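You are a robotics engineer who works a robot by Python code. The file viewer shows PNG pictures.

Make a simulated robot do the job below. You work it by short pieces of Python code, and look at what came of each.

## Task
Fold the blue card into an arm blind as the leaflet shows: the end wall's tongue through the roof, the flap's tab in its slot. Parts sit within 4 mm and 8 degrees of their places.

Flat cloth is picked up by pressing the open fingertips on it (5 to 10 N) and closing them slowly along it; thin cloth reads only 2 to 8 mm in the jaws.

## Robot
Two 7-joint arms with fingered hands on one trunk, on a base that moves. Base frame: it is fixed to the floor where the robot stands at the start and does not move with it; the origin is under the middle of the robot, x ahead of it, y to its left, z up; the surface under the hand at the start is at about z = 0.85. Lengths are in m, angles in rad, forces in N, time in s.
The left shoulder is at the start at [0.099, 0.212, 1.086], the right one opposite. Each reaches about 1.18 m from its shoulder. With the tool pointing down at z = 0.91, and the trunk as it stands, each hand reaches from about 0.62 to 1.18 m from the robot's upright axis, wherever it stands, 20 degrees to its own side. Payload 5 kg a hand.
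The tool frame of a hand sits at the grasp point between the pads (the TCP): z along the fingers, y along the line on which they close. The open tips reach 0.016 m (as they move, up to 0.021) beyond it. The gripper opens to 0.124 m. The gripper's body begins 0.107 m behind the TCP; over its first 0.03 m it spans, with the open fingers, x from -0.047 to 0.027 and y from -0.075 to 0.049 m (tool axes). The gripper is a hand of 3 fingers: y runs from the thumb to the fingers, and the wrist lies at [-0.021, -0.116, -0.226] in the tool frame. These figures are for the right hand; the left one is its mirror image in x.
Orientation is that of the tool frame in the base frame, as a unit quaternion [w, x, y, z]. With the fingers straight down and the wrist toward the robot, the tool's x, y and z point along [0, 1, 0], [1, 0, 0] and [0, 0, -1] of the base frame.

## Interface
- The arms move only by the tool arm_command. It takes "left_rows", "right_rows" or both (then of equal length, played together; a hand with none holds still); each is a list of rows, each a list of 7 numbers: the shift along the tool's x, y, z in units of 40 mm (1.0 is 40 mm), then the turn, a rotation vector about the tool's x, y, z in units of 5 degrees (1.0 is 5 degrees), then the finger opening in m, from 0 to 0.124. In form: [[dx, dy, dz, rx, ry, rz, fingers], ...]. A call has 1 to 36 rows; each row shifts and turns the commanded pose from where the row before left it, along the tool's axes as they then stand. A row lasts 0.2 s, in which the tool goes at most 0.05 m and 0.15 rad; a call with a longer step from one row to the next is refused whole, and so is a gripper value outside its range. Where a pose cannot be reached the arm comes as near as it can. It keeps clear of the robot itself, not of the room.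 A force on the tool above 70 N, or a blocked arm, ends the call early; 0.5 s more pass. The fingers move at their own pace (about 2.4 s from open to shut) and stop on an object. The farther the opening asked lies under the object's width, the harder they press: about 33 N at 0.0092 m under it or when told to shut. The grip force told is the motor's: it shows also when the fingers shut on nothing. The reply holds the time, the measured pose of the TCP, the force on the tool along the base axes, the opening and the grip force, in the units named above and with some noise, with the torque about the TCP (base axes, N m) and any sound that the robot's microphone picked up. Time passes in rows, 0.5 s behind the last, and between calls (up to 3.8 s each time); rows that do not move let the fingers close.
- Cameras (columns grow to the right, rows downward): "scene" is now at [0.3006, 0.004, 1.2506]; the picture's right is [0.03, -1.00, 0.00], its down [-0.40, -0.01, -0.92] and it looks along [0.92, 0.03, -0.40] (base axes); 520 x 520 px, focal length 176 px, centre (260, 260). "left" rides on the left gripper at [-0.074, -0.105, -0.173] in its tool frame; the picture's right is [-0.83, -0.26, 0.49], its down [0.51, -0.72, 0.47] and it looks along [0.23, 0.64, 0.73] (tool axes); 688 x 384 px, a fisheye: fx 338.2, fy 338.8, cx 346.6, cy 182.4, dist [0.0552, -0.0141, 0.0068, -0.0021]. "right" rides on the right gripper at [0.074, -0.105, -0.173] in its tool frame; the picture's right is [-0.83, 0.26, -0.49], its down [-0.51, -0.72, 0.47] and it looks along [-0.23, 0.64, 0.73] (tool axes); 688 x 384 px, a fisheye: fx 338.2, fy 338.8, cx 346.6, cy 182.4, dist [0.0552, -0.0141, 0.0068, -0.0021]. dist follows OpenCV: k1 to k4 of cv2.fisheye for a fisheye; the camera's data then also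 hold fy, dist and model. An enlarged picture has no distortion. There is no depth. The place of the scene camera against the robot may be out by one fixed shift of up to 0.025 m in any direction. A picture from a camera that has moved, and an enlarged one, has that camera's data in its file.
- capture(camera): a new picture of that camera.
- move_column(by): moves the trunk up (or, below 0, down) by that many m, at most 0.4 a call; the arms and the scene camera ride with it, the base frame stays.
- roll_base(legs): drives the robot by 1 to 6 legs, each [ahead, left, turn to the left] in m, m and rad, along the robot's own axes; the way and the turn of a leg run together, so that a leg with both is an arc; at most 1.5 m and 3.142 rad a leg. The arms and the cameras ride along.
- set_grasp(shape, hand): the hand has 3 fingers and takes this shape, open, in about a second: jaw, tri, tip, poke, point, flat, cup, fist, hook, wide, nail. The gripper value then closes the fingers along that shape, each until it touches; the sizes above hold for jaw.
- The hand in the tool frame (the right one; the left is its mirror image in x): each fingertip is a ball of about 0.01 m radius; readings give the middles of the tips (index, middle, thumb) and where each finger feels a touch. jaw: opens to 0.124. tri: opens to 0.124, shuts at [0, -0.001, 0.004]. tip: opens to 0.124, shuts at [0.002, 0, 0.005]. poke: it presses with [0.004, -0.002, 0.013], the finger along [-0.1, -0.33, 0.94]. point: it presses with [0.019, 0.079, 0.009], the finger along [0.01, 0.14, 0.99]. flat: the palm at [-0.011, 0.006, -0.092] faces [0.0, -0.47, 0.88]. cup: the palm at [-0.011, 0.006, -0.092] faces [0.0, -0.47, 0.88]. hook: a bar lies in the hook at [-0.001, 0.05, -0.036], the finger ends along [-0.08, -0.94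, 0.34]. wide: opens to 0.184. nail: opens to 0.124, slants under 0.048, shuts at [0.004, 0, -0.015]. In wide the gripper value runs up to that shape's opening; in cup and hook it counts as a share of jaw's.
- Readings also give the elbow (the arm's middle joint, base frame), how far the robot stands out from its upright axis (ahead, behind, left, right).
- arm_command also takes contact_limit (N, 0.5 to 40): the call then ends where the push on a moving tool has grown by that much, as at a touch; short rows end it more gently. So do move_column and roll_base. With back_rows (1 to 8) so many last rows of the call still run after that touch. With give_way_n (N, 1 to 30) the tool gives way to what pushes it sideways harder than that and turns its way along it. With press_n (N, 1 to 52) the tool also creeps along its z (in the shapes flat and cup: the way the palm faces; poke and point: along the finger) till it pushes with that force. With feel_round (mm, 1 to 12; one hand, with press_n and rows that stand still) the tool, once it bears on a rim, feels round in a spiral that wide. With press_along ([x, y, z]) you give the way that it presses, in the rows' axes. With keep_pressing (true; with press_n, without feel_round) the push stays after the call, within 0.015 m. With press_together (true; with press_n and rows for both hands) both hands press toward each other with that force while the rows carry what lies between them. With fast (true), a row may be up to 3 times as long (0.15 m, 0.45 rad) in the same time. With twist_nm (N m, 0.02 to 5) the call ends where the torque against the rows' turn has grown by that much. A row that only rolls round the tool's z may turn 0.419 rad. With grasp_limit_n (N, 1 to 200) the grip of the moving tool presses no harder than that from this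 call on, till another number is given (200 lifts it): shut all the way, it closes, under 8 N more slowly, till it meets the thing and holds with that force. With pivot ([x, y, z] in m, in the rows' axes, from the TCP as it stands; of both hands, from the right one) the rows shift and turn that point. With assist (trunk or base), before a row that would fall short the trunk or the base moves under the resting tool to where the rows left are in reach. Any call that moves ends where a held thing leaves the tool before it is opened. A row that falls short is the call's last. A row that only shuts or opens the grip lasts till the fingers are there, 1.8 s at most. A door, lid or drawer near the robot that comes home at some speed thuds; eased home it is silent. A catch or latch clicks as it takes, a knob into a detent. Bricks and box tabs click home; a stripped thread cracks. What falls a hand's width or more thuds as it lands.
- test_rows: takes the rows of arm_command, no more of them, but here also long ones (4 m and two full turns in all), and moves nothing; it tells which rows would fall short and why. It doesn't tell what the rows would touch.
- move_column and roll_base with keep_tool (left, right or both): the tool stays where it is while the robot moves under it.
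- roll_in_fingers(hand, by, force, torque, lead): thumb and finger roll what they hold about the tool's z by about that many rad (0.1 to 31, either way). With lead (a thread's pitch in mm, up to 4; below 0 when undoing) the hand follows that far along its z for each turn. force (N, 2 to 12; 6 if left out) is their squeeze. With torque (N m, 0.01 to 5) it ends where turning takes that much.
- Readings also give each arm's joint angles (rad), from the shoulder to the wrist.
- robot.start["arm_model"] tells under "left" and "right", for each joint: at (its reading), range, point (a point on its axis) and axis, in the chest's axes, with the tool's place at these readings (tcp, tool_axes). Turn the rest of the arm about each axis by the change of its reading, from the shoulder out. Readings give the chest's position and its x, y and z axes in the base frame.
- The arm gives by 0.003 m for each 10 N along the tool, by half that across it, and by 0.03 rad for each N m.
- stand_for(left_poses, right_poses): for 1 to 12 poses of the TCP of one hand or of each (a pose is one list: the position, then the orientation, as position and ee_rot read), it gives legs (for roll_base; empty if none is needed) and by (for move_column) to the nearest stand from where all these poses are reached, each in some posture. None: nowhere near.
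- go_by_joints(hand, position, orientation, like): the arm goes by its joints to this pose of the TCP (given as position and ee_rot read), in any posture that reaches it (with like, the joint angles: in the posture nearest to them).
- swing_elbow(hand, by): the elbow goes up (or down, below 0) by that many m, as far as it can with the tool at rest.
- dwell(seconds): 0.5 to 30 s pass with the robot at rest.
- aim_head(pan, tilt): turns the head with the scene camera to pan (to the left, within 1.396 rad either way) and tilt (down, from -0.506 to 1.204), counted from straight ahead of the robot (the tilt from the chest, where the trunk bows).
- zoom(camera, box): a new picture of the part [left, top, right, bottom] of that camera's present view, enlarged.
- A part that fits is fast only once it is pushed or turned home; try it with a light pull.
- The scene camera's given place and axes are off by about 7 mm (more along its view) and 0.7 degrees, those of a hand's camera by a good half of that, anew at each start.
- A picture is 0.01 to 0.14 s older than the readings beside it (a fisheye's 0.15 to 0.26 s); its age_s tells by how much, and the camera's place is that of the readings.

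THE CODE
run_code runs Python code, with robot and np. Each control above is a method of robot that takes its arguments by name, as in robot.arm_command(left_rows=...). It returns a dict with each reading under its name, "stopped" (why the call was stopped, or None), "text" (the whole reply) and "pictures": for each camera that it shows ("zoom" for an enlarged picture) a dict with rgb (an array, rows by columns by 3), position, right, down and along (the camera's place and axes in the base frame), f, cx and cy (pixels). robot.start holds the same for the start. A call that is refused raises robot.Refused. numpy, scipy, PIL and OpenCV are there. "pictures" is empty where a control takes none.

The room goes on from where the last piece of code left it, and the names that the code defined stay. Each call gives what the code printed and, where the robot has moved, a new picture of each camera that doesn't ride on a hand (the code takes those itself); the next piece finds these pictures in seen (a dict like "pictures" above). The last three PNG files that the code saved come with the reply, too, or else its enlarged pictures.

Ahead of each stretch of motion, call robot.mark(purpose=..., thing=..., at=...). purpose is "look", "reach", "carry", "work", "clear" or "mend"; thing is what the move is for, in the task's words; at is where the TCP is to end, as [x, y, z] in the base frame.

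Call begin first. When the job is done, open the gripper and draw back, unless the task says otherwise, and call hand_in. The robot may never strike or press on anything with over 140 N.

Request:
begin()

```text
The code runs in /workdir/runs/start0.
time_s: 0.0
left_position: [0.73, 0.258, 1.0351]
left_ee_rot: [0.0, 0.707, 0.707, 0.0]
left_force: [0.4, -0.8, -0.3]
left_wrist_torque: [0.0, 0.0, -0.04]
left_finger_gap: 0.1234
left_gripper_force: 0.0
left_shape: jaw
left_fingertips: [[-0.0097, 0.0713, 0.0047], [0.0163, 0.0714, 0.0055], [0.0002, -0.0719, 0.0023]]
left_joint angles: [1.667, 0.688, -0.396, 2.026, 0.864, -2.011, 0.649]
left_elbow: [0.4399, 0.5057, 0.924]
right_position: [0.7079, -0.2351, 1.0302]
right_ee_rot: [0.0, 0.707, 0.707, 0.0]
right_force: [0.2, 0.2, 0.2]
right_wrist_torque: [-0.02, -0.01, 0.02]
right_finger_gap: 0.1234
right_gripper_force: 0.1
right_shape: jaw
right_fingertips: [[0.0089, 0.0712, 0.0038], [-0.016, 0.0721, 0.0051], [-0.0004, -0.0717, 0.0015]]
right_joint angles: [1.881, 0.915, -0.761, 2.094, -2.054, 1.791, -2.25]
right_elbow: [0.4043, -0.5774, 1.013]
trunk travel left (down, up): [-0.275, 0.288]
robot x, y, heading: [0.002, 0.0022, 0.0]
stands out: [0.826, 0.297, 0.6, 0.67]
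chest position: [0.0832, 0.0002, 1.0973]
chest axes: [[0.8074, 0.0, -0.59], [0.0, 1.0, 0.0], [0.59, 0.0, 0.8074]]
head pan, tilt: [0.033, 0.414]
at 0 s; pictures: scene
```

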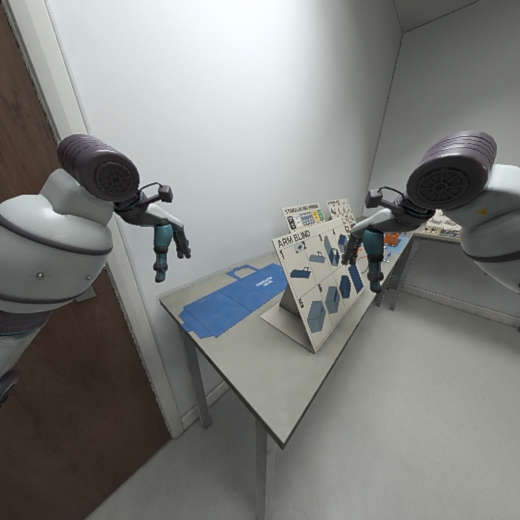

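```python
from PIL import Image
import cv2, json
print(robot.start.keys())
for k,v in robot.start.items():
    if k not in('pictures','text','arm_model'): print(k,v)
print(robot.start['arm_model'])
def sv(p,name):
    Image.fromarray(np.asarray(p['rgb']).astype(np.uint8)).save(name)
def info(p): return {k:(np.round(v,4).tolist() if k!='rgb' and not isinstance(v,str) else (v if isinstance(v,str) else np.asarray(v).shape)) for k,v in p.items()}
r=robot.zoom(camera='scene',box=[260,215,370,365]); z1=r['pictures']['zoom']; print(info(z1)); sv(z1,'z1.png')
r=robot.zoom(camera='scene',box=[170,240,300,350]); z2=r['pictures']['zoom']; print(info(z2)); sv(z2,'z2.png')
```

```text
dict_keys(['stopped', 'text', 'time_s', 'left_position', 'left_ee_rot', 'left_force', 'left_wrist_torque', 'left_finger_gap', 'left_gripper_force', 'left_shape', 'left_fingertips', 'left_joint angles', 'left_elbow', 'right_position', 'right_ee_rot', 'right_force', 'right_wrist_torque', 'right_finger_gap', 'right_gripper_force', 'right_shape', 'right_fingertips', 'right_joint angles', 'right_elbow', 'trunk travel left (down, up)', 'robot x, y, heading', 'stands out', 'chest position', 'chest axes', 'head pan, tilt', 'pictures', 'arm_model'])
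stopped None
time_s 0.0
left_position [0.73, 0.258, 1.0351]
left_ee_rot [0.0, 0.707, 0.707, 0.0]
left_force [0.4, -0.8, -0.3]
left_wrist_torque [0.0, 0.0, -0.04]
left_finger_gap 0.1234
left_gripper_force 0.0
left_shape jaw
left_fingertips [[-0.0097, 0.0713, 0.0047], [0.0163, 0.0714, 0.0055], [0.0002, -0.0719, 0.0023]]
left_joint angles [1.667, 0.688, -0.396, 2.026, 0.864, -2.011, 0.649]
left_elbow [0.4399, 0.5057, 0.924]
right_position [0.7079, -0.2351, 1.0302]
right_ee_rot [0.0, 0.707, 0.707, 0.0]
right_force [0.2, 0.2, 0.2]
right_wrist_torque [-0.02, -0.01, 0.02]
right_finger_gap 0.1234
right_gripper_force 0.1
right_shape jaw
right_fingertips [[0.0089, 0.0712, 0.0038], [-0.016, 0.0721, 0.0051], [-0.0004, -0.0717, 0.0015]]
right_joint angles [1.881, 0.915, -0.761, 2.094, -2.054, 1.791, -2.25]
right_elbow [0.4043, -0.5774, 1.013]
trunk travel left (down, up) [-0.275, 0.288]
robot x, y, heading [0.002, 0.0022, 0.0]
stands out [0.826, 0.297, 0.6, 0.67]
chest position [0.0832, 0.0002, 1.0973]
chest axes [[0.8074, 0.0, -0.59], [0.0, 1.0, 0.0], [0.59, 0.0, 0.8074]]
head pan, tilt [0.033, 0.414]
{'left': {'at': [1.66627, 0.68714, -0.39654, 2.02563, 0.86341, -2.0101, 0.64891], 'range': [[-1.15192, 2.96706], [-0.40143, 2.56563], [-2.56563, 2.56563], [0.03491, 2.51327], [-2.86234, 2.86234], [-2.00713, 2.00713], [-3.00197, 3.00197]], 'point': [[0.02, 0.1279, 0.0], [0.02, 0.2117, 0.0], [0.1304, 0.3028, 0.0106], [0.3937, 0.5045, 0.0691], [0.393, 0.443, 0.2013], [0.3336, 0.2787, 0.4456], [0.3862, 0.2788, 0.4296]], 'axis': [[0.0, -1.0, 0.0], [-0.0954, 0.0, 0.9954], [-0.7695, -0.6344, -0.0737], [0.6193, -0.7131, -0.3286], [0.1979, 0.5469, -0.8135], [-0.1751, -0.7968, -0.5783], [-0.9571, 0.0, 0.2899]], 'slides': [False, False, False, False, False, False, False], 'tcp': [0.5601, 0.2574,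 0.3318], 'tool_axes': [[-0.0001, 1.0, -0.0001], [0.8075, 0.0001, 0.5899], [0.5899, 0.0, -0.8075]]}, 'right': {'at': [1.88181, 0.9142, -0.76061, 2.0937, -2.05408, 1.79106, -2.24903], 'range': [[-1.15192, 2.96706], [-0.40143, 2.56563], [-2.56563, 2.56563], [0.03491, 2.51327], [-2.86234, 2.86234], [-2.00713, 2.00713], [-3.00197, 3.00197]], 'point': [[0.02, -0.128, 0.0], [0.02, -0.2117, 0.0], [0.1034, -0.3254, 0.0268], [0.3087, -0.5756, 0.1201], [0.3276, -0.4853, 0.233], [0.318, -0.257, 0.4279], [0.3706, -0.257, 0.412]], 'axis': [[0.0, -1.0, 0.0], [0.3061, 0.0, -0.952], [0.5811, -0.7921, 0.1868], [-0.7573, -0.4422, 0.4806], [-0.032, 0.7601, 0.649], [-0.2257, 0.6271, -0.7456], [0.9571, 0.0001, -0.2897]], 'slides': [False, False, False, False, False, False, False], 'tcp': [0.5445, -0.2356, 0.3142], 'tool_axes': [[-0.0002, 1.0, -0.0004], [0.8074, 0.0004, 0.5901], [0.5901, -0.0002, -0.8074]]}}
{'position': [0.3006, 0.004, 1.2506], 'right': [0.0326, -0.9995, 0.0], 'down': [-0.402, -0.0131, -0.9155], 'along': [0.915, 0.0299, -0.4022], 'f': 611.2, 'cx': 69.3, 'cy': 156.0, 'age_s': 0.041, 'rgb': (520, 520, 3)}
{'position': [0.3006, 0.004, 1.2506], 'right': [0.0326, -0.9995, 0.0], 'down': [-0.402, -0.0131, -0.9155], 'along': [0.915, 0.0299, -0.4022], 'f': 705.3, 'cx': 360.0, 'cy': 120.0, 'age_s': 0.041, 'rgb': (520, 520, 3)}
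at 0 s; pictures: z1.png, z2.png
```

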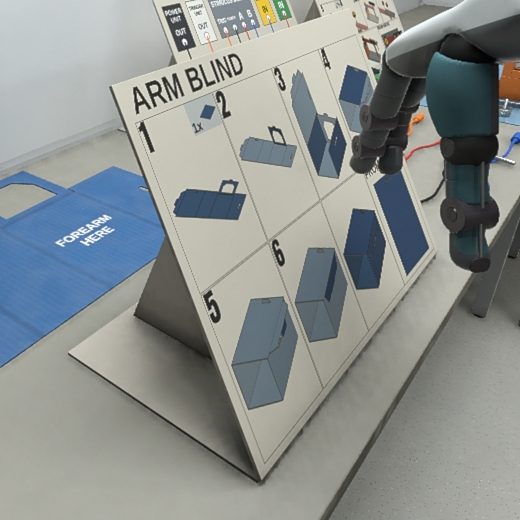

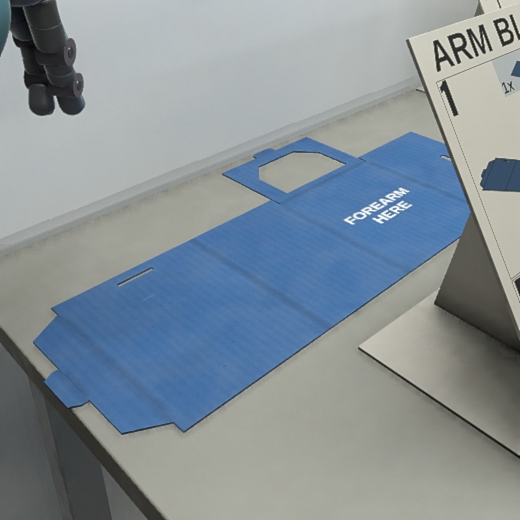

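```python
r=robot.capture(camera='left'); pl=r['pictures']['left']; print(info(pl)); sv(pl,'l.png')
r=robot.capture(camera='right'); pr=r['pictures']['right']; print(info(pr)); sv(pr,'r.png')
r=robot.zoom(camera='scene',box=[285,225,372,312]); z1=r['pictures']['zoom']; print(info(z1)); sv(z1,'z1.png')
```

```text
{'position': [0.6267, 0.1829, 1.2092], 'right': [-0.262, -0.8298, -0.4927], 'down': [-0.7215, 0.5075, -0.4711], 'along': [0.6409, 0.2321, -0.7316], 'f': 338.2, 'cx': 346.6, 'cy': 182.4, 'fy': 338.8, 'dist': [0.0552, -0.0141, 0.0068, -0.0021], 'model': 'fisheye', 'age_s': 0.195, 'rgb': (384, 688, 3)}
{'position': [0.6032, -0.1634, 1.2041], 'right': [0.2634, -0.8294, 0.4927], 'down': [-0.7207, -0.5087, -0.4709], 'along': [0.6412, -0.2311, -0.7318], 'f': 338.2, 'cx': 346.6, 'cy': 182.4, 'fy': 338.8, 'dist': [0.0552, -0.0141, 0.0068, -0.0021], 'model': 'fisheye', 'age_s': 0.224, 'rgb': (384, 688, 3)}
{'position': [0.3006, 0.004, 1.2506], 'right': [0.0326, -0.9995, 0.0], 'down': [-0.402, -0.0131, -0.9155], 'along': [0.915, 0.0299, -0.4022], 'f': 1053.9, 'cx': -149.4, 'cy': 209.2, 'age_s': 0.041, 'rgb': (520, 520, 3)}
at 0 s; pictures: l.png, r.png, z1.png
```

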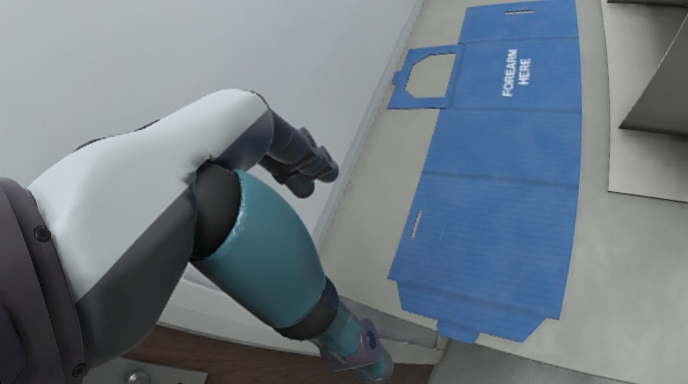

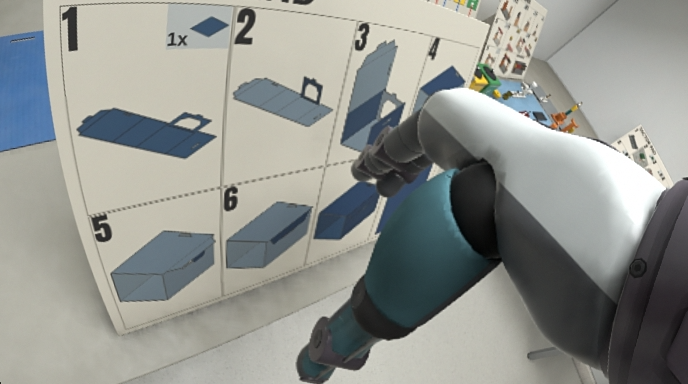

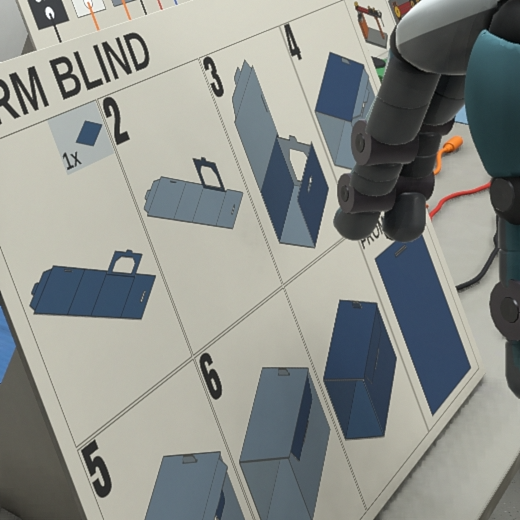

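```python
for i,b in enumerate([[55,0,345,200],[300,10,480,180],[85,180,330,330]]):
    r=robot.zoom(camera='right',box=b); z=r['pictures']['zoom']; print(info(z)); sv(z,f'z{i}.png')
```

```text
{'position': [0.6032, -0.1634, 1.2041], 'right': [0.2634, -0.8294, 0.4927], 'down': [-0.7207, -0.5087, -0.4709], 'along': [0.6412, -0.2311, -0.7318], 'f': 553.6, 'cx': 690.6, 'cy': 541.1, 'age_s': 0.224, 'rgb': (688, 688, 3)}
{'position': [0.6032, -0.1634, 1.2041], 'right': [0.2634, -0.8294, 0.4927], 'down': [-0.7207, -0.5087, -0.4709], 'along': [0.6412, -0.2311, -0.7318], 'f': 1151.8, 'cx': 172.2, 'cy': 680.6, 'age_s': 0.224, 'rgb': (688, 688, 3)}
{'position': [0.6032, -0.1634, 1.2041], 'right': [0.2634, -0.8294, 0.4927], 'down': [-0.7207, -0.5087, -0.4709], 'along': [0.6412, -0.2311, -0.7318], 'f': 718.2, 'cx': 723.2, 'cy': 143.1, 'age_s': 0.224, 'rgb': (688, 688, 3)}
at 0 s; pictures: z0.png, z1.png, z2.png
```

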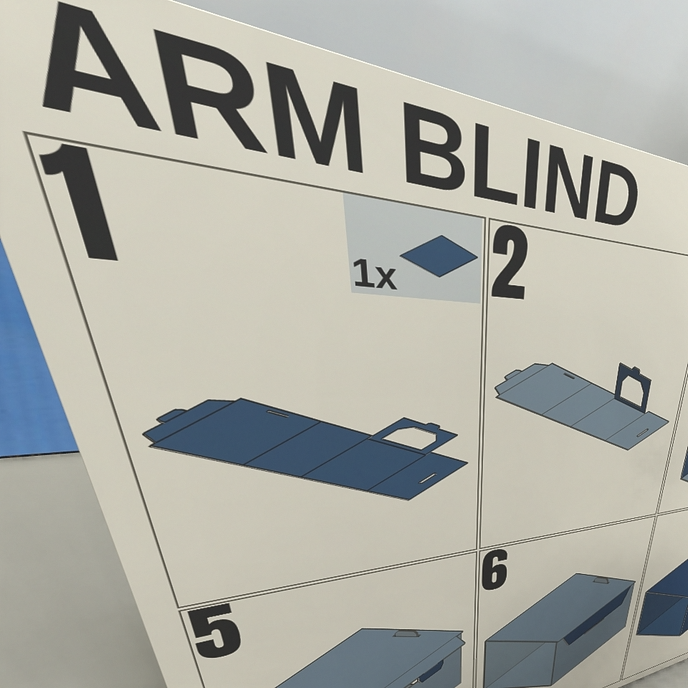

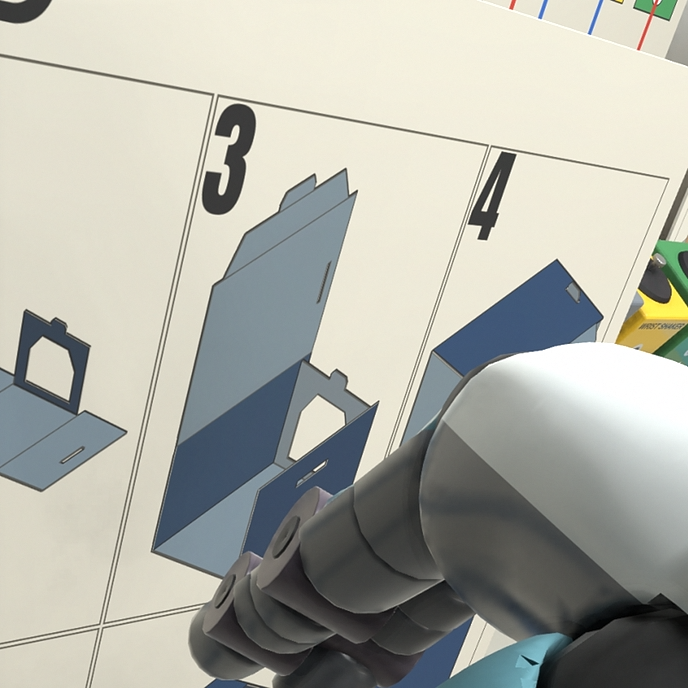

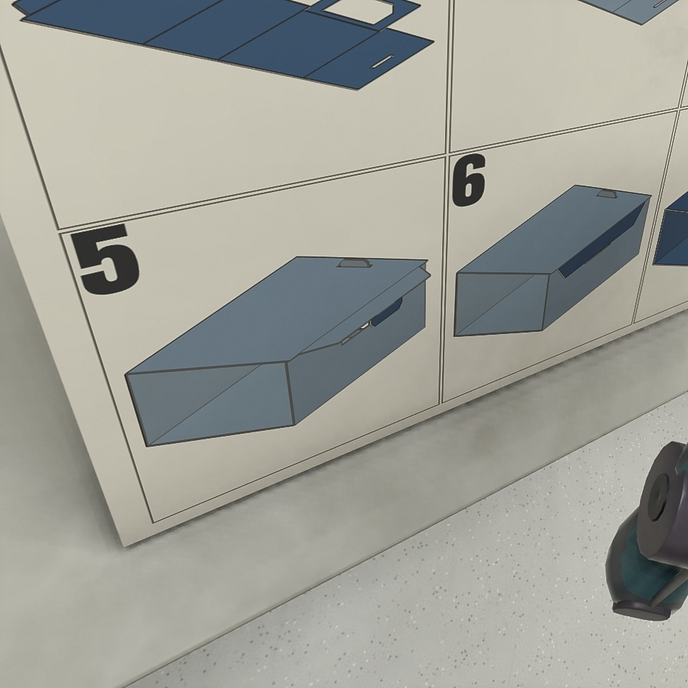

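```python
for i,b in enumerate([[105,210,225,310],[220,185,320,285]]):
    r=robot.zoom(camera='right',box=b); z=r['pictures']['zoom']; print(info(z)); sv(z,f'z{i}.png')
r=robot.zoom(camera='scene',box=[320,225,372,305]); z1=r['pictures']['zoom']; print(info(z1)); sv(z1,'z2.png')
```

```text
{'position': [0.6032, -0.1634, 1.2041], 'right': [0.2634, -0.8294, 0.4927], 'down': [-0.7207, -0.5087, -0.4709], 'along': [0.6412, -0.2311, -0.7318], 'f': 1353.2, 'cx': 1193.9, 'cy': -28.2, 'age_s': 0.224, 'rgb': (688, 688, 3)}
{'position': [0.6032, -0.1634, 1.2041], 'right': [0.2634, -0.8294, 0.4927], 'down': [-0.7207, -0.5087, -0.4709], 'along': [0.6412, -0.2311, -0.7318], 'f': 2135.8, 'cx': 855.8, 'cy': -10.2, 'age_s': 0.224, 'rgb': (688, 688, 3)}
{'position': [0.3006, 0.004, 1.2506], 'right': [0.0326, -0.9995, 0.0], 'down': [-0.402, -0.0131, -0.9155], 'along': [0.915, 0.0299, -0.4022], 'f': 1146.1, 'cx': -299.0, 'cy': 227.5, 'age_s': 0.041, 'rgb': (520, 520, 3)}
at 0 s; pictures: z0.png, z1.png, z2.png
```

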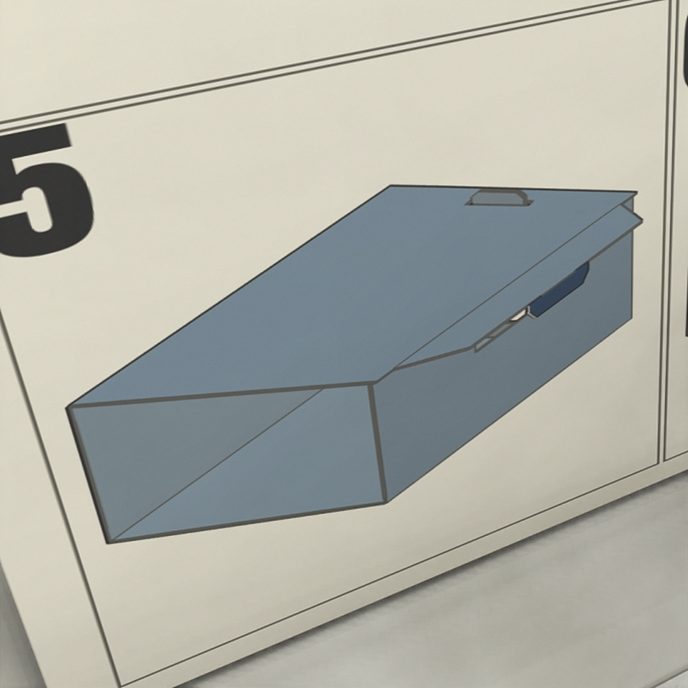

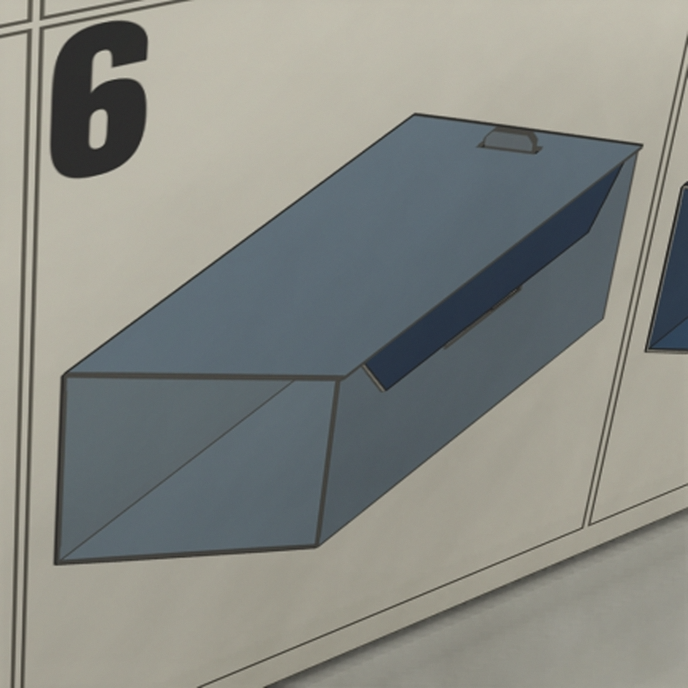

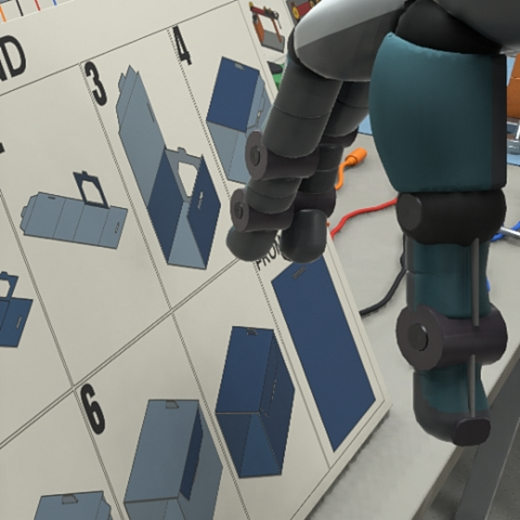

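```python
from scipy.spatial.transform import Rotation as Rot
np.set_printoptions(precision=4,suppress=True,linewidth=160)
def axes(p): return np.array([p['right'],p['down'],p['along']],float)
def proj(p,X):
    X=np.atleast_2d(np.asarray(X,float)); c=(X-np.array(p['position']))@axes(p).T
    if p.get('model')=='fisheye':
        r=np.hypot(c[:,0],c[:,1]); th=np.arctan2(r,c[:,2]); k=p['dist']
        td=th*(1+k[0]*th**2+k[1]*th**4+k[2]*th**6+k[3]*th**8); s=td/np.maximum(r,1e-9)
        return np.c_[p['f']*c[:,0]*s+p['cx'],p['fy']*c[:,1]*s+p['cy']]
    return np.c_[p['f']*c[:,0]/c[:,2]+p['cx'],p['f']*c[:,1]/c[:,2]+p['cy']]
def ray(p,uv):
    u,v=uv
    if p.get('model')=='fisheye':
        x=(u-p['cx'])/p['f']; y=(v-p['cy'])/p['fy']; td=np.hypot(x,y); th=td; k=p['dist']
        for _ in range(20): th=td/(1+k[0]*th**2+k[1]*th**4+k[2]*th**6+k[3]*th**8)
        d=np.array([x/td*np.sin(th),y/td*np.sin(th),np.cos(th)])
    else: d=np.array([(u-p['cx'])/p['f'],(v-p['cy'])/p['f'],1])
    d=axes(p).T@d
    return np.array(p['position'],float),d/np.linalg.norm(d)
def onz(p,uv,z):
    o,d=ray(p,uv); return o+d*(z-o[2])/d[2]
def tri(obs):
    A=np.zeros((3,3));b=np.zeros(3);R=[]
    for p,uv in obs:
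        o,d=ray(p,uv); M=np.eye(3)-np.outer(d,d); A+=M;b+=M@o;R.append((o,M))
    X=np.linalg.solve(A,b); return X,[round(float(np.linalg.norm(M@(X-o))),4) for o,M in R]
for i,b in enumerate([[370,0,610,200],[370,150,610,370]]):
    r=robot.zoom(camera='left',box=b); z=r['pictures']['zoom']; print(info(z)); sv(z,f'z{i}.png'); globals()[f'L{i}']=z
r=robot.zoom(camera='scene',box=[150,255,250,355]); S0=r['pictures']['zoom']; print(info(S0)); sv(S0,'z2.png')
S1=z2
```

```text
{'position': [0.6267, 0.1829, 1.2092], 'right': [-0.262, -0.8298, -0.4927], 'down': [-0.7215, 0.5075, -0.4711], 'along': [0.6409, 0.2321, -0.7316], 'f': 693.9, 'cx': -48.2, 'cy': 576.4, 'age_s': 0.195, 'rgb': (688, 688, 3)}
{'position': [0.6267, 0.1829, 1.2092], 'right': [-0.262, -0.8298, -0.4927], 'down': [-0.7215, 0.5075, -0.4711], 'along': [0.6409, 0.2321, -0.7316], 'f': 688.7, 'cx': -47.8, 'cy': 122.5, 'age_s': 0.195, 'rgb': (688, 688, 3)}
{'position': [0.3006, 0.004, 1.2506], 'right': [0.0326, -0.9995, 0.0], 'down': [-0.402, -0.0131, -0.9155], 'along': [0.915, 0.0299, -0.4022], 'f': 916.9, 'cx': 572.0, 'cy': 26.0, 'age_s': 0.041, 'rgb': (520, 520, 3)}
at 0 s; pictures: z0.png, z1.png, z2.png
```

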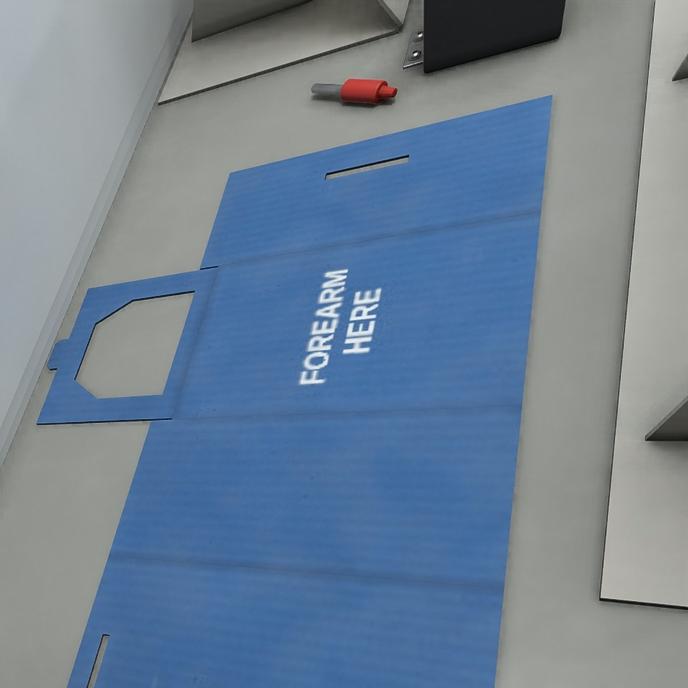

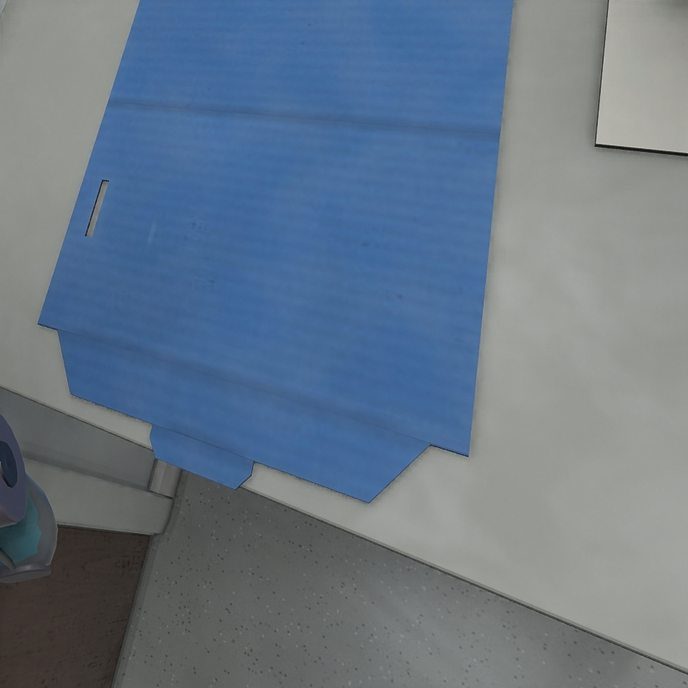

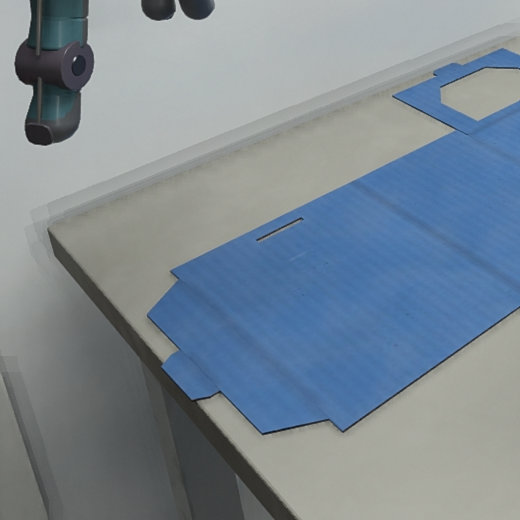

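```python
pairs=[((469,456),(343,431)),((37,324),(171,272)),((370,502),(263,434)),((70,395),(147,316)),((429,445),(329,419))]
for a,b in pairs: print(tri([(L1,a),(S0,b)]))
print(tri([(L0,(37,424)),(S0,(392,96))]))
print(tri([(L0,(600,599)),(S1,(358,347))]))
print(tri([(L0,(230,173)),(S1,(411,132))]))
def ortho(p,z,x0,x1,y0,y1,res=0.001,O=np.zeros(2),ang=0):
    # image up = +x' , left = +y'
    xs=np.arange(x1,x0,-res); ys=np.arange(y1,y0,-res)
    Xg,Yg=np.meshgrid(xs,ys,indexing='ij'); c,s=np.cos(ang),np.sin(ang)
    P=np.c_[O[0]+c*Xg.ravel()-s*Yg.ravel(),O[1]+s*Xg.ravel()+c*Yg.ravel(),np.full(Xg.size,z)]
    uv=proj(p,P); cc=(P-np.array(p['position']))@np.array(p['along'])
    uv[cc<0.01]=-10
    return cv2.remap(np.asarray(p['rgb']).astype(np.uint8),uv[:,0].reshape(Xg.shape).astype(np.float32),uv[:,1].reshape(Xg.shape).astype(np.float32),cv2.INTER_CUBIC)
def grid(im,x0,x1,y0,y1,res,step=0.1):
    im=im.copy()
    for x in np.arange(np.ceil(x0/step)*step,x1,step):
        r=int(round((x1-x)/res)); cv2.line(im,(0,r),(im.shape[1],r),(255,255,0),1); cv2.putText(im,f'{x:.2f}',(2,r-2),0,0.4,(255,0,0),1)
    for y in np.arange(np.ceil(y0/step)*step,y1,step):
        c=int(round((y1-y)/res)); cv2.line(im,(c,0),(c,im.shape[0]),(255,255,0),1); cv2.putText(im,f'{y:.2f}',(c+2,12),0,0.4,(255,0,0),1)
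    return im
b=(0.4,1.6,-0.6,0.5)
Image.fromarray(grid(ortho(pl,0.85,*b,res=0.0013),*b,0.0013)).save('o1.png')
Image.fromarray(grid(ortho(robot.start['pictures']['scene'],0.85,*b,res=0.0013),*b,0.0013)).save('o2.png')
```

```text
(array([0.6538, 0.1409, 0.8573]), [0.0041, 0.0041])
(array([0.7766, 0.285 , 0.861 ]), [0.0024, 0.0024])
(array([0.6513, 0.1822, 0.8573]), [0.0033, 0.0033])
(array([0.7358, 0.2821, 0.8604]), [0.0023, 0.0023])
(array([0.6618, 0.1507, 0.857 ]), [0.0042, 0.0042])
(array([1.014 , 0.1898, 0.8646]), [0.0033, 0.0033])
(array([0.7385, 0.0242, 0.8574]), [0.0055, 0.0055])
(array([ 1.1446, -0.0332,  0.8588]), [0.0047, 0.0047])
at 0 s; pictures: o1.png, o2.png
```

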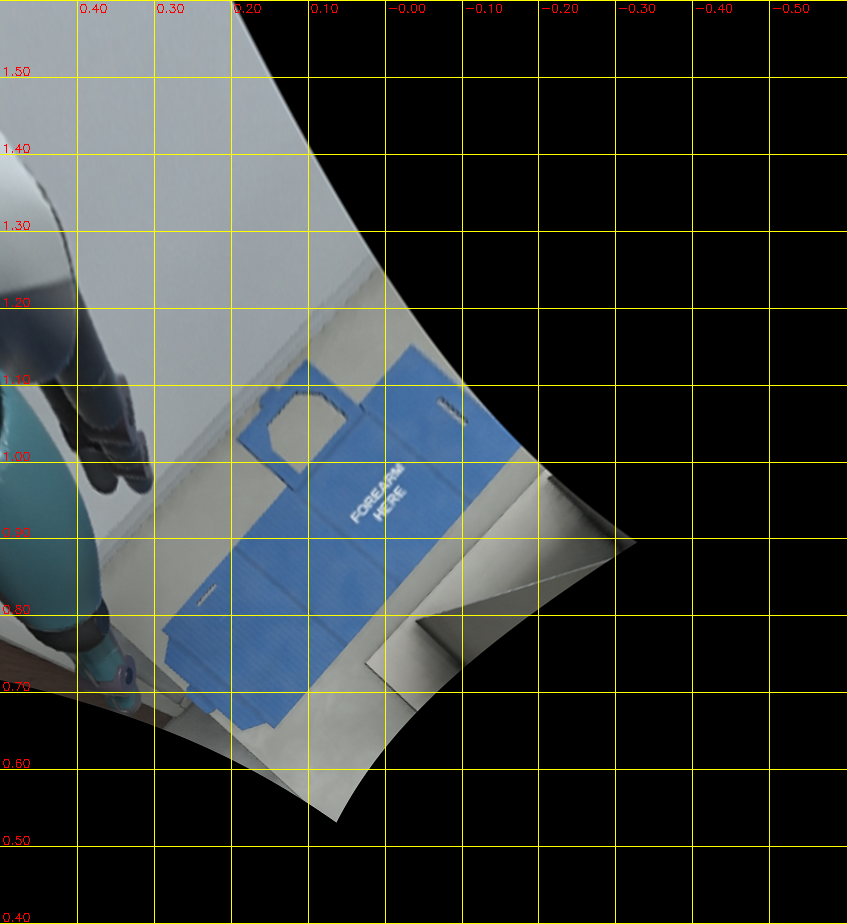

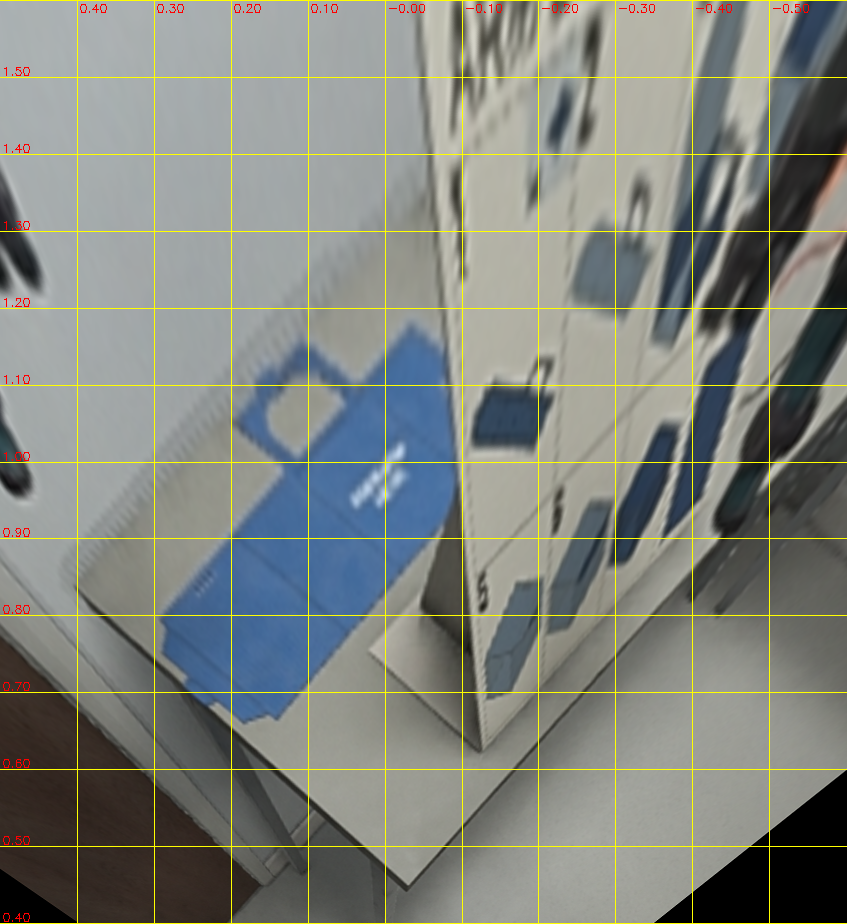

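```python
zt=0.853
pts0={'slotwall far corner':(230,173),'slotwall near corner':(552,96),'slot a':(326,173),'slot b':(409,156),'slot c':(409,161),'slot d':(326,180),'c1 near':(540,213),'c1 far':(200,269),'c1 notch':(218,267),'c2 near':(521,409),'c2 far':(149,421),'c2 notch':(172,419),'c3 near':(502,589),'c3 far':(111,554),'end a':(37,424),'end b':(88,289),'tongue a':(49,368),'tongue b':(58,342),'tongue a0':(58,369),'tongue b0':(70,339),'hole1':(163,395),'hole2':(195,292),'hole3':(134,301),'hole4':(96,324),'hole5':(75,379),'hole6':(93,399),'stand':(600,599),'stand2':(654,0),'plug a':(312,90),'plug b':(396,92),'stand B':(160,103),'stand B2':(403,30),'box':(425,73),'box2':(561,38),'wall a':(160,103),'wall b':(0,490)}
pts1={'c3 far':(107,102),'c3 near':(499,132),'c4 far':(37,324),'c4 near':(469,456),'flap f0':(58,330),'flap f1':(70,395),'flap n0':(429,445),'flap n1':(370,502),'tab f0':(153,425),'tab f1':(150,435),'tab f2':(154,458),'tab n2':(236,489),'tab n1':(251,474),'tab n0':(253,462),'rs a':(103,180),'rs b':(109,181),'rs c':(93,236),'rs d':(86,235),'edge a':(0,387),'edge b':(687,675)}
A=onz(L1,pts1['c4 near'],zt); B=onz(L0,pts0['slotwall near corner'],zt)
ang=np.arctan2(*(B-A)[[1,0]]); print(A,B,np.degrees(ang),np.linalg.norm(B-A))
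U=np.array([np.cos(ang),np.sin(ang),0]);V=np.array([-np.sin(ang),np.cos(ang),0])
for k,v in pts0.items(): X=onz(L0,v,zt)-A; print(k,round(X@U*1000,1),round(X@V*1000,1))
for k,v in pts1.items(): X=onz(L1,v,zt)-A; print(k,round(X@U*1000,1),round(X@V*1000,1))
b=(-0.12,0.65,-0.15,0.4)
o0=ortho(L0,zt,*b,res=0.0007,O=A,ang=ang);o1=ortho(L1,zt,*b,res=0.0007,O=A,ang=ang)
o=np.where(o1.sum(2,keepdims=True)>0,o1,o0)
Image.fromarray(grid(o,*b,0.0007)).save('o1.png')
```

```text
[0.6521 0.1441 0.853 ] [ 1.0181 -0.1756  0.853 ] -41.14003292997718 0.48594242165909574
slotwall far corner 487.9 192.2
slotwall near corner 485.9 0.0
slot a 461.5 120.9
slot b 459.5 71.2
slot c 454.4 70.7
slot d 453.8 119.8
c1 near 383.5 0.3
c1 far 385.0 191.9
c1 notch 383.9 178.8
c2 near 243.7 0.2
c2 far 246.1 194.1
c2 notch 247.0 178.7
c3 near 141.3 0.7
c3 far 143.5 191.4
end a 247.8 280.9
end b 383.8 281.5
tongue a 302.4 289.5
tongue b 329.0 290.5
tongue a0 300.5 280.9
tongue b0 330.6 280.5
hole1 267.8 190.0
hole2 361.9 190.2
hole3 362.1 236.5
hole4 343.2 262.1
hole5 288.8 262.7
hole6 268.3 241.7
stand 140.3 -32.2
stand2 554.7 -44.2
plug a 565.6 146.6
plug b 533.4 87.2
stand B 614.7 280.8
stand B2 607.8 91.4
box 546.2 71.3
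box2 542.6 -1.7
wall a 614.7 280.8
wall b 188.7 290.8
c3 far 142.1 193.1
c3 near 142.9 0.6
c4 far -0.2 193.0
c4 near 0.0 0.0
flap f0 0.1 179.9
flap f1 -29.6 163.0
flap n0 -0.5 12.8
flap n1 -28.7 29.6
tab f0 -29.4 118.9
tab f1 -34.2 119.2
tab f2 -43.1 114.9
tab n2 -42.6 78.2
tab n1 -34.6 73.6
tab n0 -29.6 73.7
rs a 90.3 180.4
rs b 90.3 176.6
rs c 55.8 176.2
rs d 55.5 180.5
edge a -38.2 202.7
edge b -45.1 -59.0
at 0 s; pictures: o1.png
```

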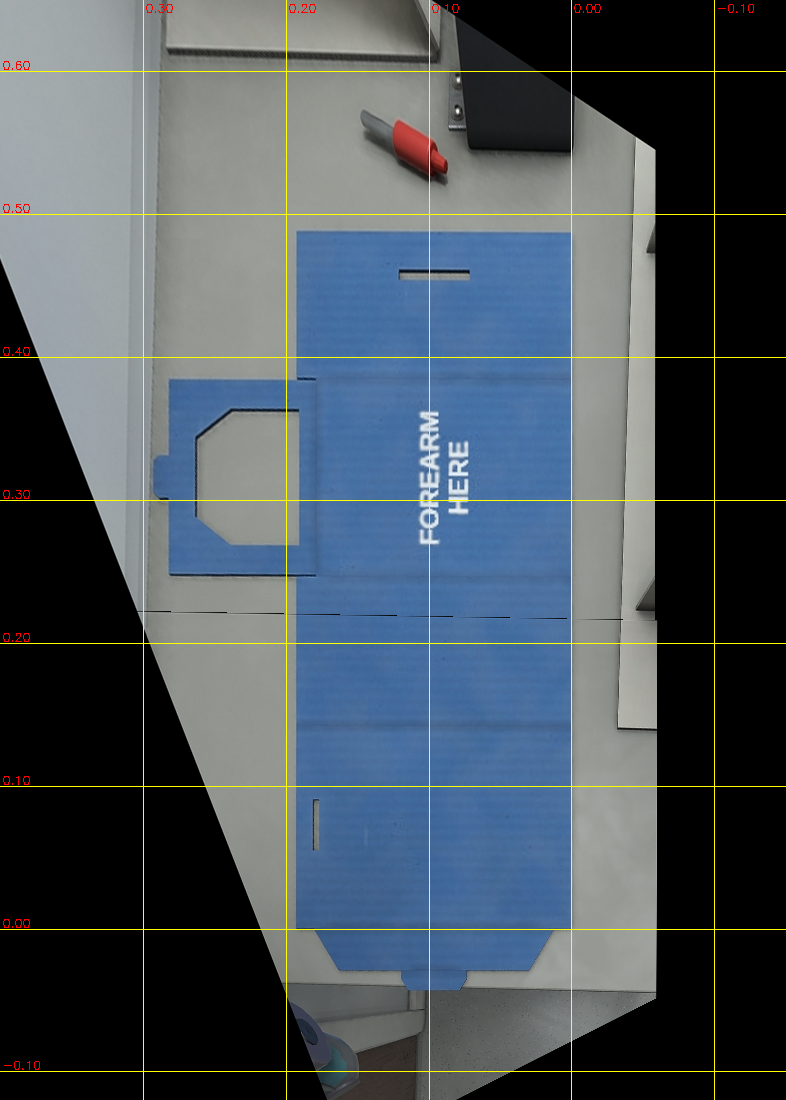

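```python
r=robot.zoom(camera='right',box=[0,0,260,384]); R0=r['pictures']['zoom']; print(info(R0)); sv(R0,'z0.png')
r=robot.zoom(camera='scene',box=[245,190,395,360]); S2=r['pictures']['zoom']; print(info(S2)); sv(S2,'z1.png')
r=robot.zoom(camera='left',box=[0,184,480,384]); L2=r['pictures']['zoom']; print(info(L2)); sv(L2,'z2.png')
```

```text
{'position': [0.6032, -0.1634, 1.2041], 'right': [0.2634, -0.8294, 0.4927], 'down': [-0.7207, -0.5087, -0.4709], 'along': [0.6412, -0.2311, -0.7318], 'f': 225.2, 'cx': 482.7, 'cy': 205.0, 'age_s': 0.224, 'rgb': (688, 688, 3)}
{'position': [0.3006, 0.004, 1.2506], 'right': [0.0326, -0.9995, 0.0], 'down': [-0.402, -0.0131, -0.9155], 'along': [0.915, 0.0299, -0.4022], 'f': 539.3, 'cx': 76.5, 'cy': 214.1, 'age_s': 0.041, 'rgb': (520, 520, 3)}
{'position': [0.6267, 0.1829, 1.2092], 'right': [-0.262, -0.8298, -0.4927], 'down': [-0.7215, 0.5075, -0.4711], 'along': [0.6409, 0.2321, -0.7316], 'f': 263.9, 'cx': 565.8, 'cy': 121.9, 'age_s': 0.195, 'rgb': (688, 688, 3)}
at 0 s; pictures: z0.png, z1.png, z2.png
```

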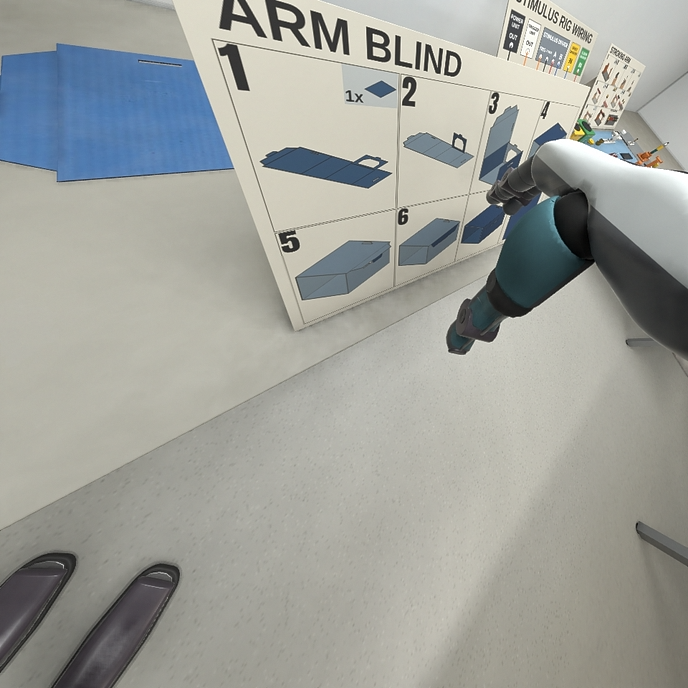

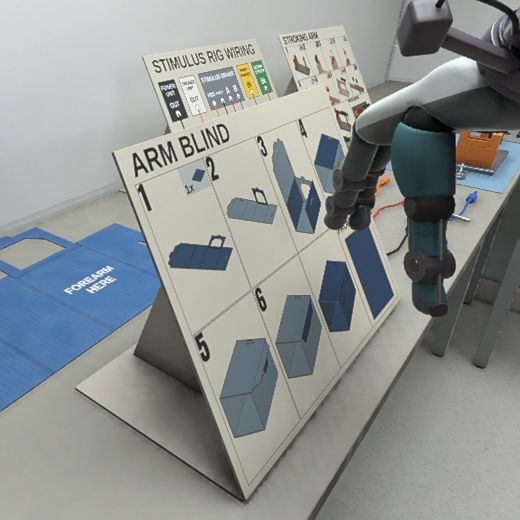

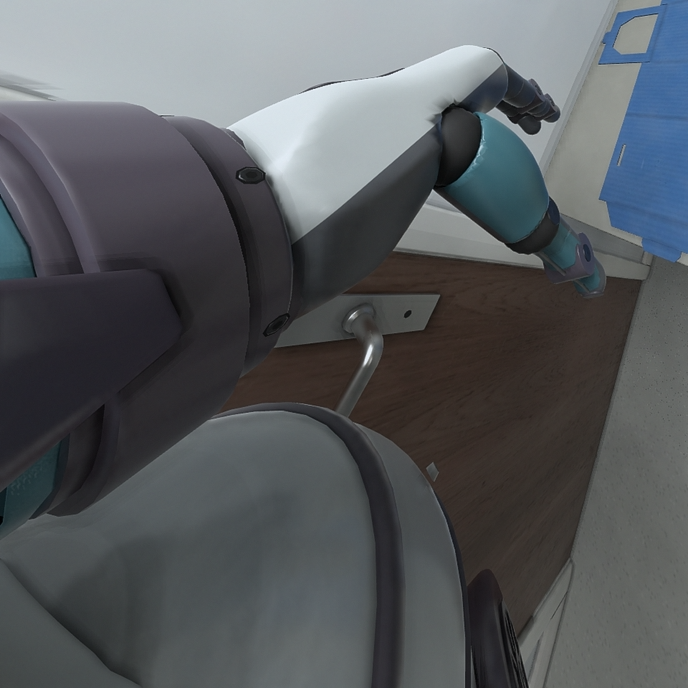

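```python
A0=np.array([A[0],A[1],0.]);U0=U.copy();V0=V.copy();ang0=ang
def toT(X): X=np.asarray(X,float); return np.stack([(X-A0)@U0,(X-A0)@V0,X[...,2]],-1)
def fromT(p): p=np.asarray(p,float); return A0+p[...,0:1]*U0+p[...,1:2]*V0+p[...,2:3]*np.array([0,0,1.])
for nm,a,b in [('frame tl',(211,39),(132,186)),('bottom corner',(297,330),(247,500)),('frame mid',(272,233),(192,335)),('frame 1/2 top',(397,73),(204,159)),('roof corner',(57,181),None)]:
    if b: X,e=tri([(R0,a),(S2,b)]); print(nm,X,toT(X),e)
print('roof corner R',toT(onz(R0,(57,181),zt)),toT(onz(R0,(57,44),zt)))
print('front edge',toT(onz(R0,(0,528),0.85)),toT(onz(R0,(430,303),0.85)))
sc=robot.start['pictures']['scene']
print('table corner',toT(onz(sc,(283,444),0.85)),toT(onz(sc,(159,299),0.85)))
o,d=ray(S2,(112,152))
for t in [0.4,0.42,0.44,0.46]: print('top',toT(o+d*t))
print('door bottom',toT(onz(L2,(641,280),0)),toT(onz(L2,(571,558),0)),toT(onz(L2,(650,262),0)),toT(onz(sc,(170,440),0)),toT(onz(sc,(85,519),0)))
o,d=ray(L2,(360,320));
for v in [0.29,0.3,0.31]:
    t=(v-toT(o)[1])/(d@V0); print('handle',toT(o+d*t))
o,d=ray(L2,(375,350));
for v in [0.24,0.25]:
    t=(v-toT(o)[1])/(d@V0); print('handle',toT(o+d*t))
print(toT([0,0,0]),toT(robot.start['left_elbow']),toT(robot.start['left_position']),toT(robot.start['right_position']))
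r=robot.test_rows(left_rows=[[0,1,1,0,0,0,0.12]]); print(r)
```

```text
frame tl [ 0.7036 -0.0291  1.0944] [ 0.1527 -0.0966  1.0944] [0.0043, 0.0043]
bottom corner [ 0.6088 -0.1225  0.8667] [ 0.1428 -0.2293  0.8667] [0.0003, 0.0003]
frame mid [ 0.6571 -0.0782  0.9885] [ 0.15   -0.1642  0.9885] [0.0023, 0.0023]
frame 1/2 top [ 0.7674 -0.0971  1.098 ] [ 0.2455 -0.1058  1.098 ] [0.0034, 0.0034]
roof corner R [ 0.0023 -0.0042  0.853 ] [0.0006 0.1899 0.853 ]
front edge [-0.0154 -0.2658  0.85  ] [ 0.2901 -0.2704  0.85  ]
table corner [-0.0394 -0.2651  0.85  ] [-0.0311  0.3142  0.85  ]
top [ 0.1241 -0.0957  1.1329]
top [ 0.139  -0.0836  1.127 ]
top [ 0.1538 -0.0716  1.1211]
top [ 0.1686 -0.0595  1.1153]
door bottom [-0.1455  0.3413  0.    ] [-0.9301  0.353   0.    ] [-0.0707  0.3235  0.    ] [-0.153   0.3346  0.    ] [-0.4874  0.3413  0.    ]
handle [-0.1897  0.29    1.0399]
handle [-0.1949  0.3     1.0338]
handle [-0.2002  0.31    1.0277]
handle [-0.1863  0.24    1.0463]
handle [-0.1925  0.25    1.0391]
[-0.3963 -0.5376  0.    ] [-0.3977  0.1327  0.924 ] [-0.0163  0.137   1.0351] [ 0.2915 -0.2489  1.0302]
{'stopped': None, 'text': 'every row is in reach\nleft fingertips at the last pose, as now bent (base frame): [[0.842, 0.248, 0.991], [0.842, 0.273, 0.99], [0.699, 0.257, 0.993]]', 'every row is in reach': '', 'left fingertips at the last pose, as now bent (base frame)': [[0.842, 0.248, 0.991], [0.842, 0.273, 0.99], [0.699, 0.257, 0.993]], 'pictures': {}}
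at 0 s; pictures: scene
```

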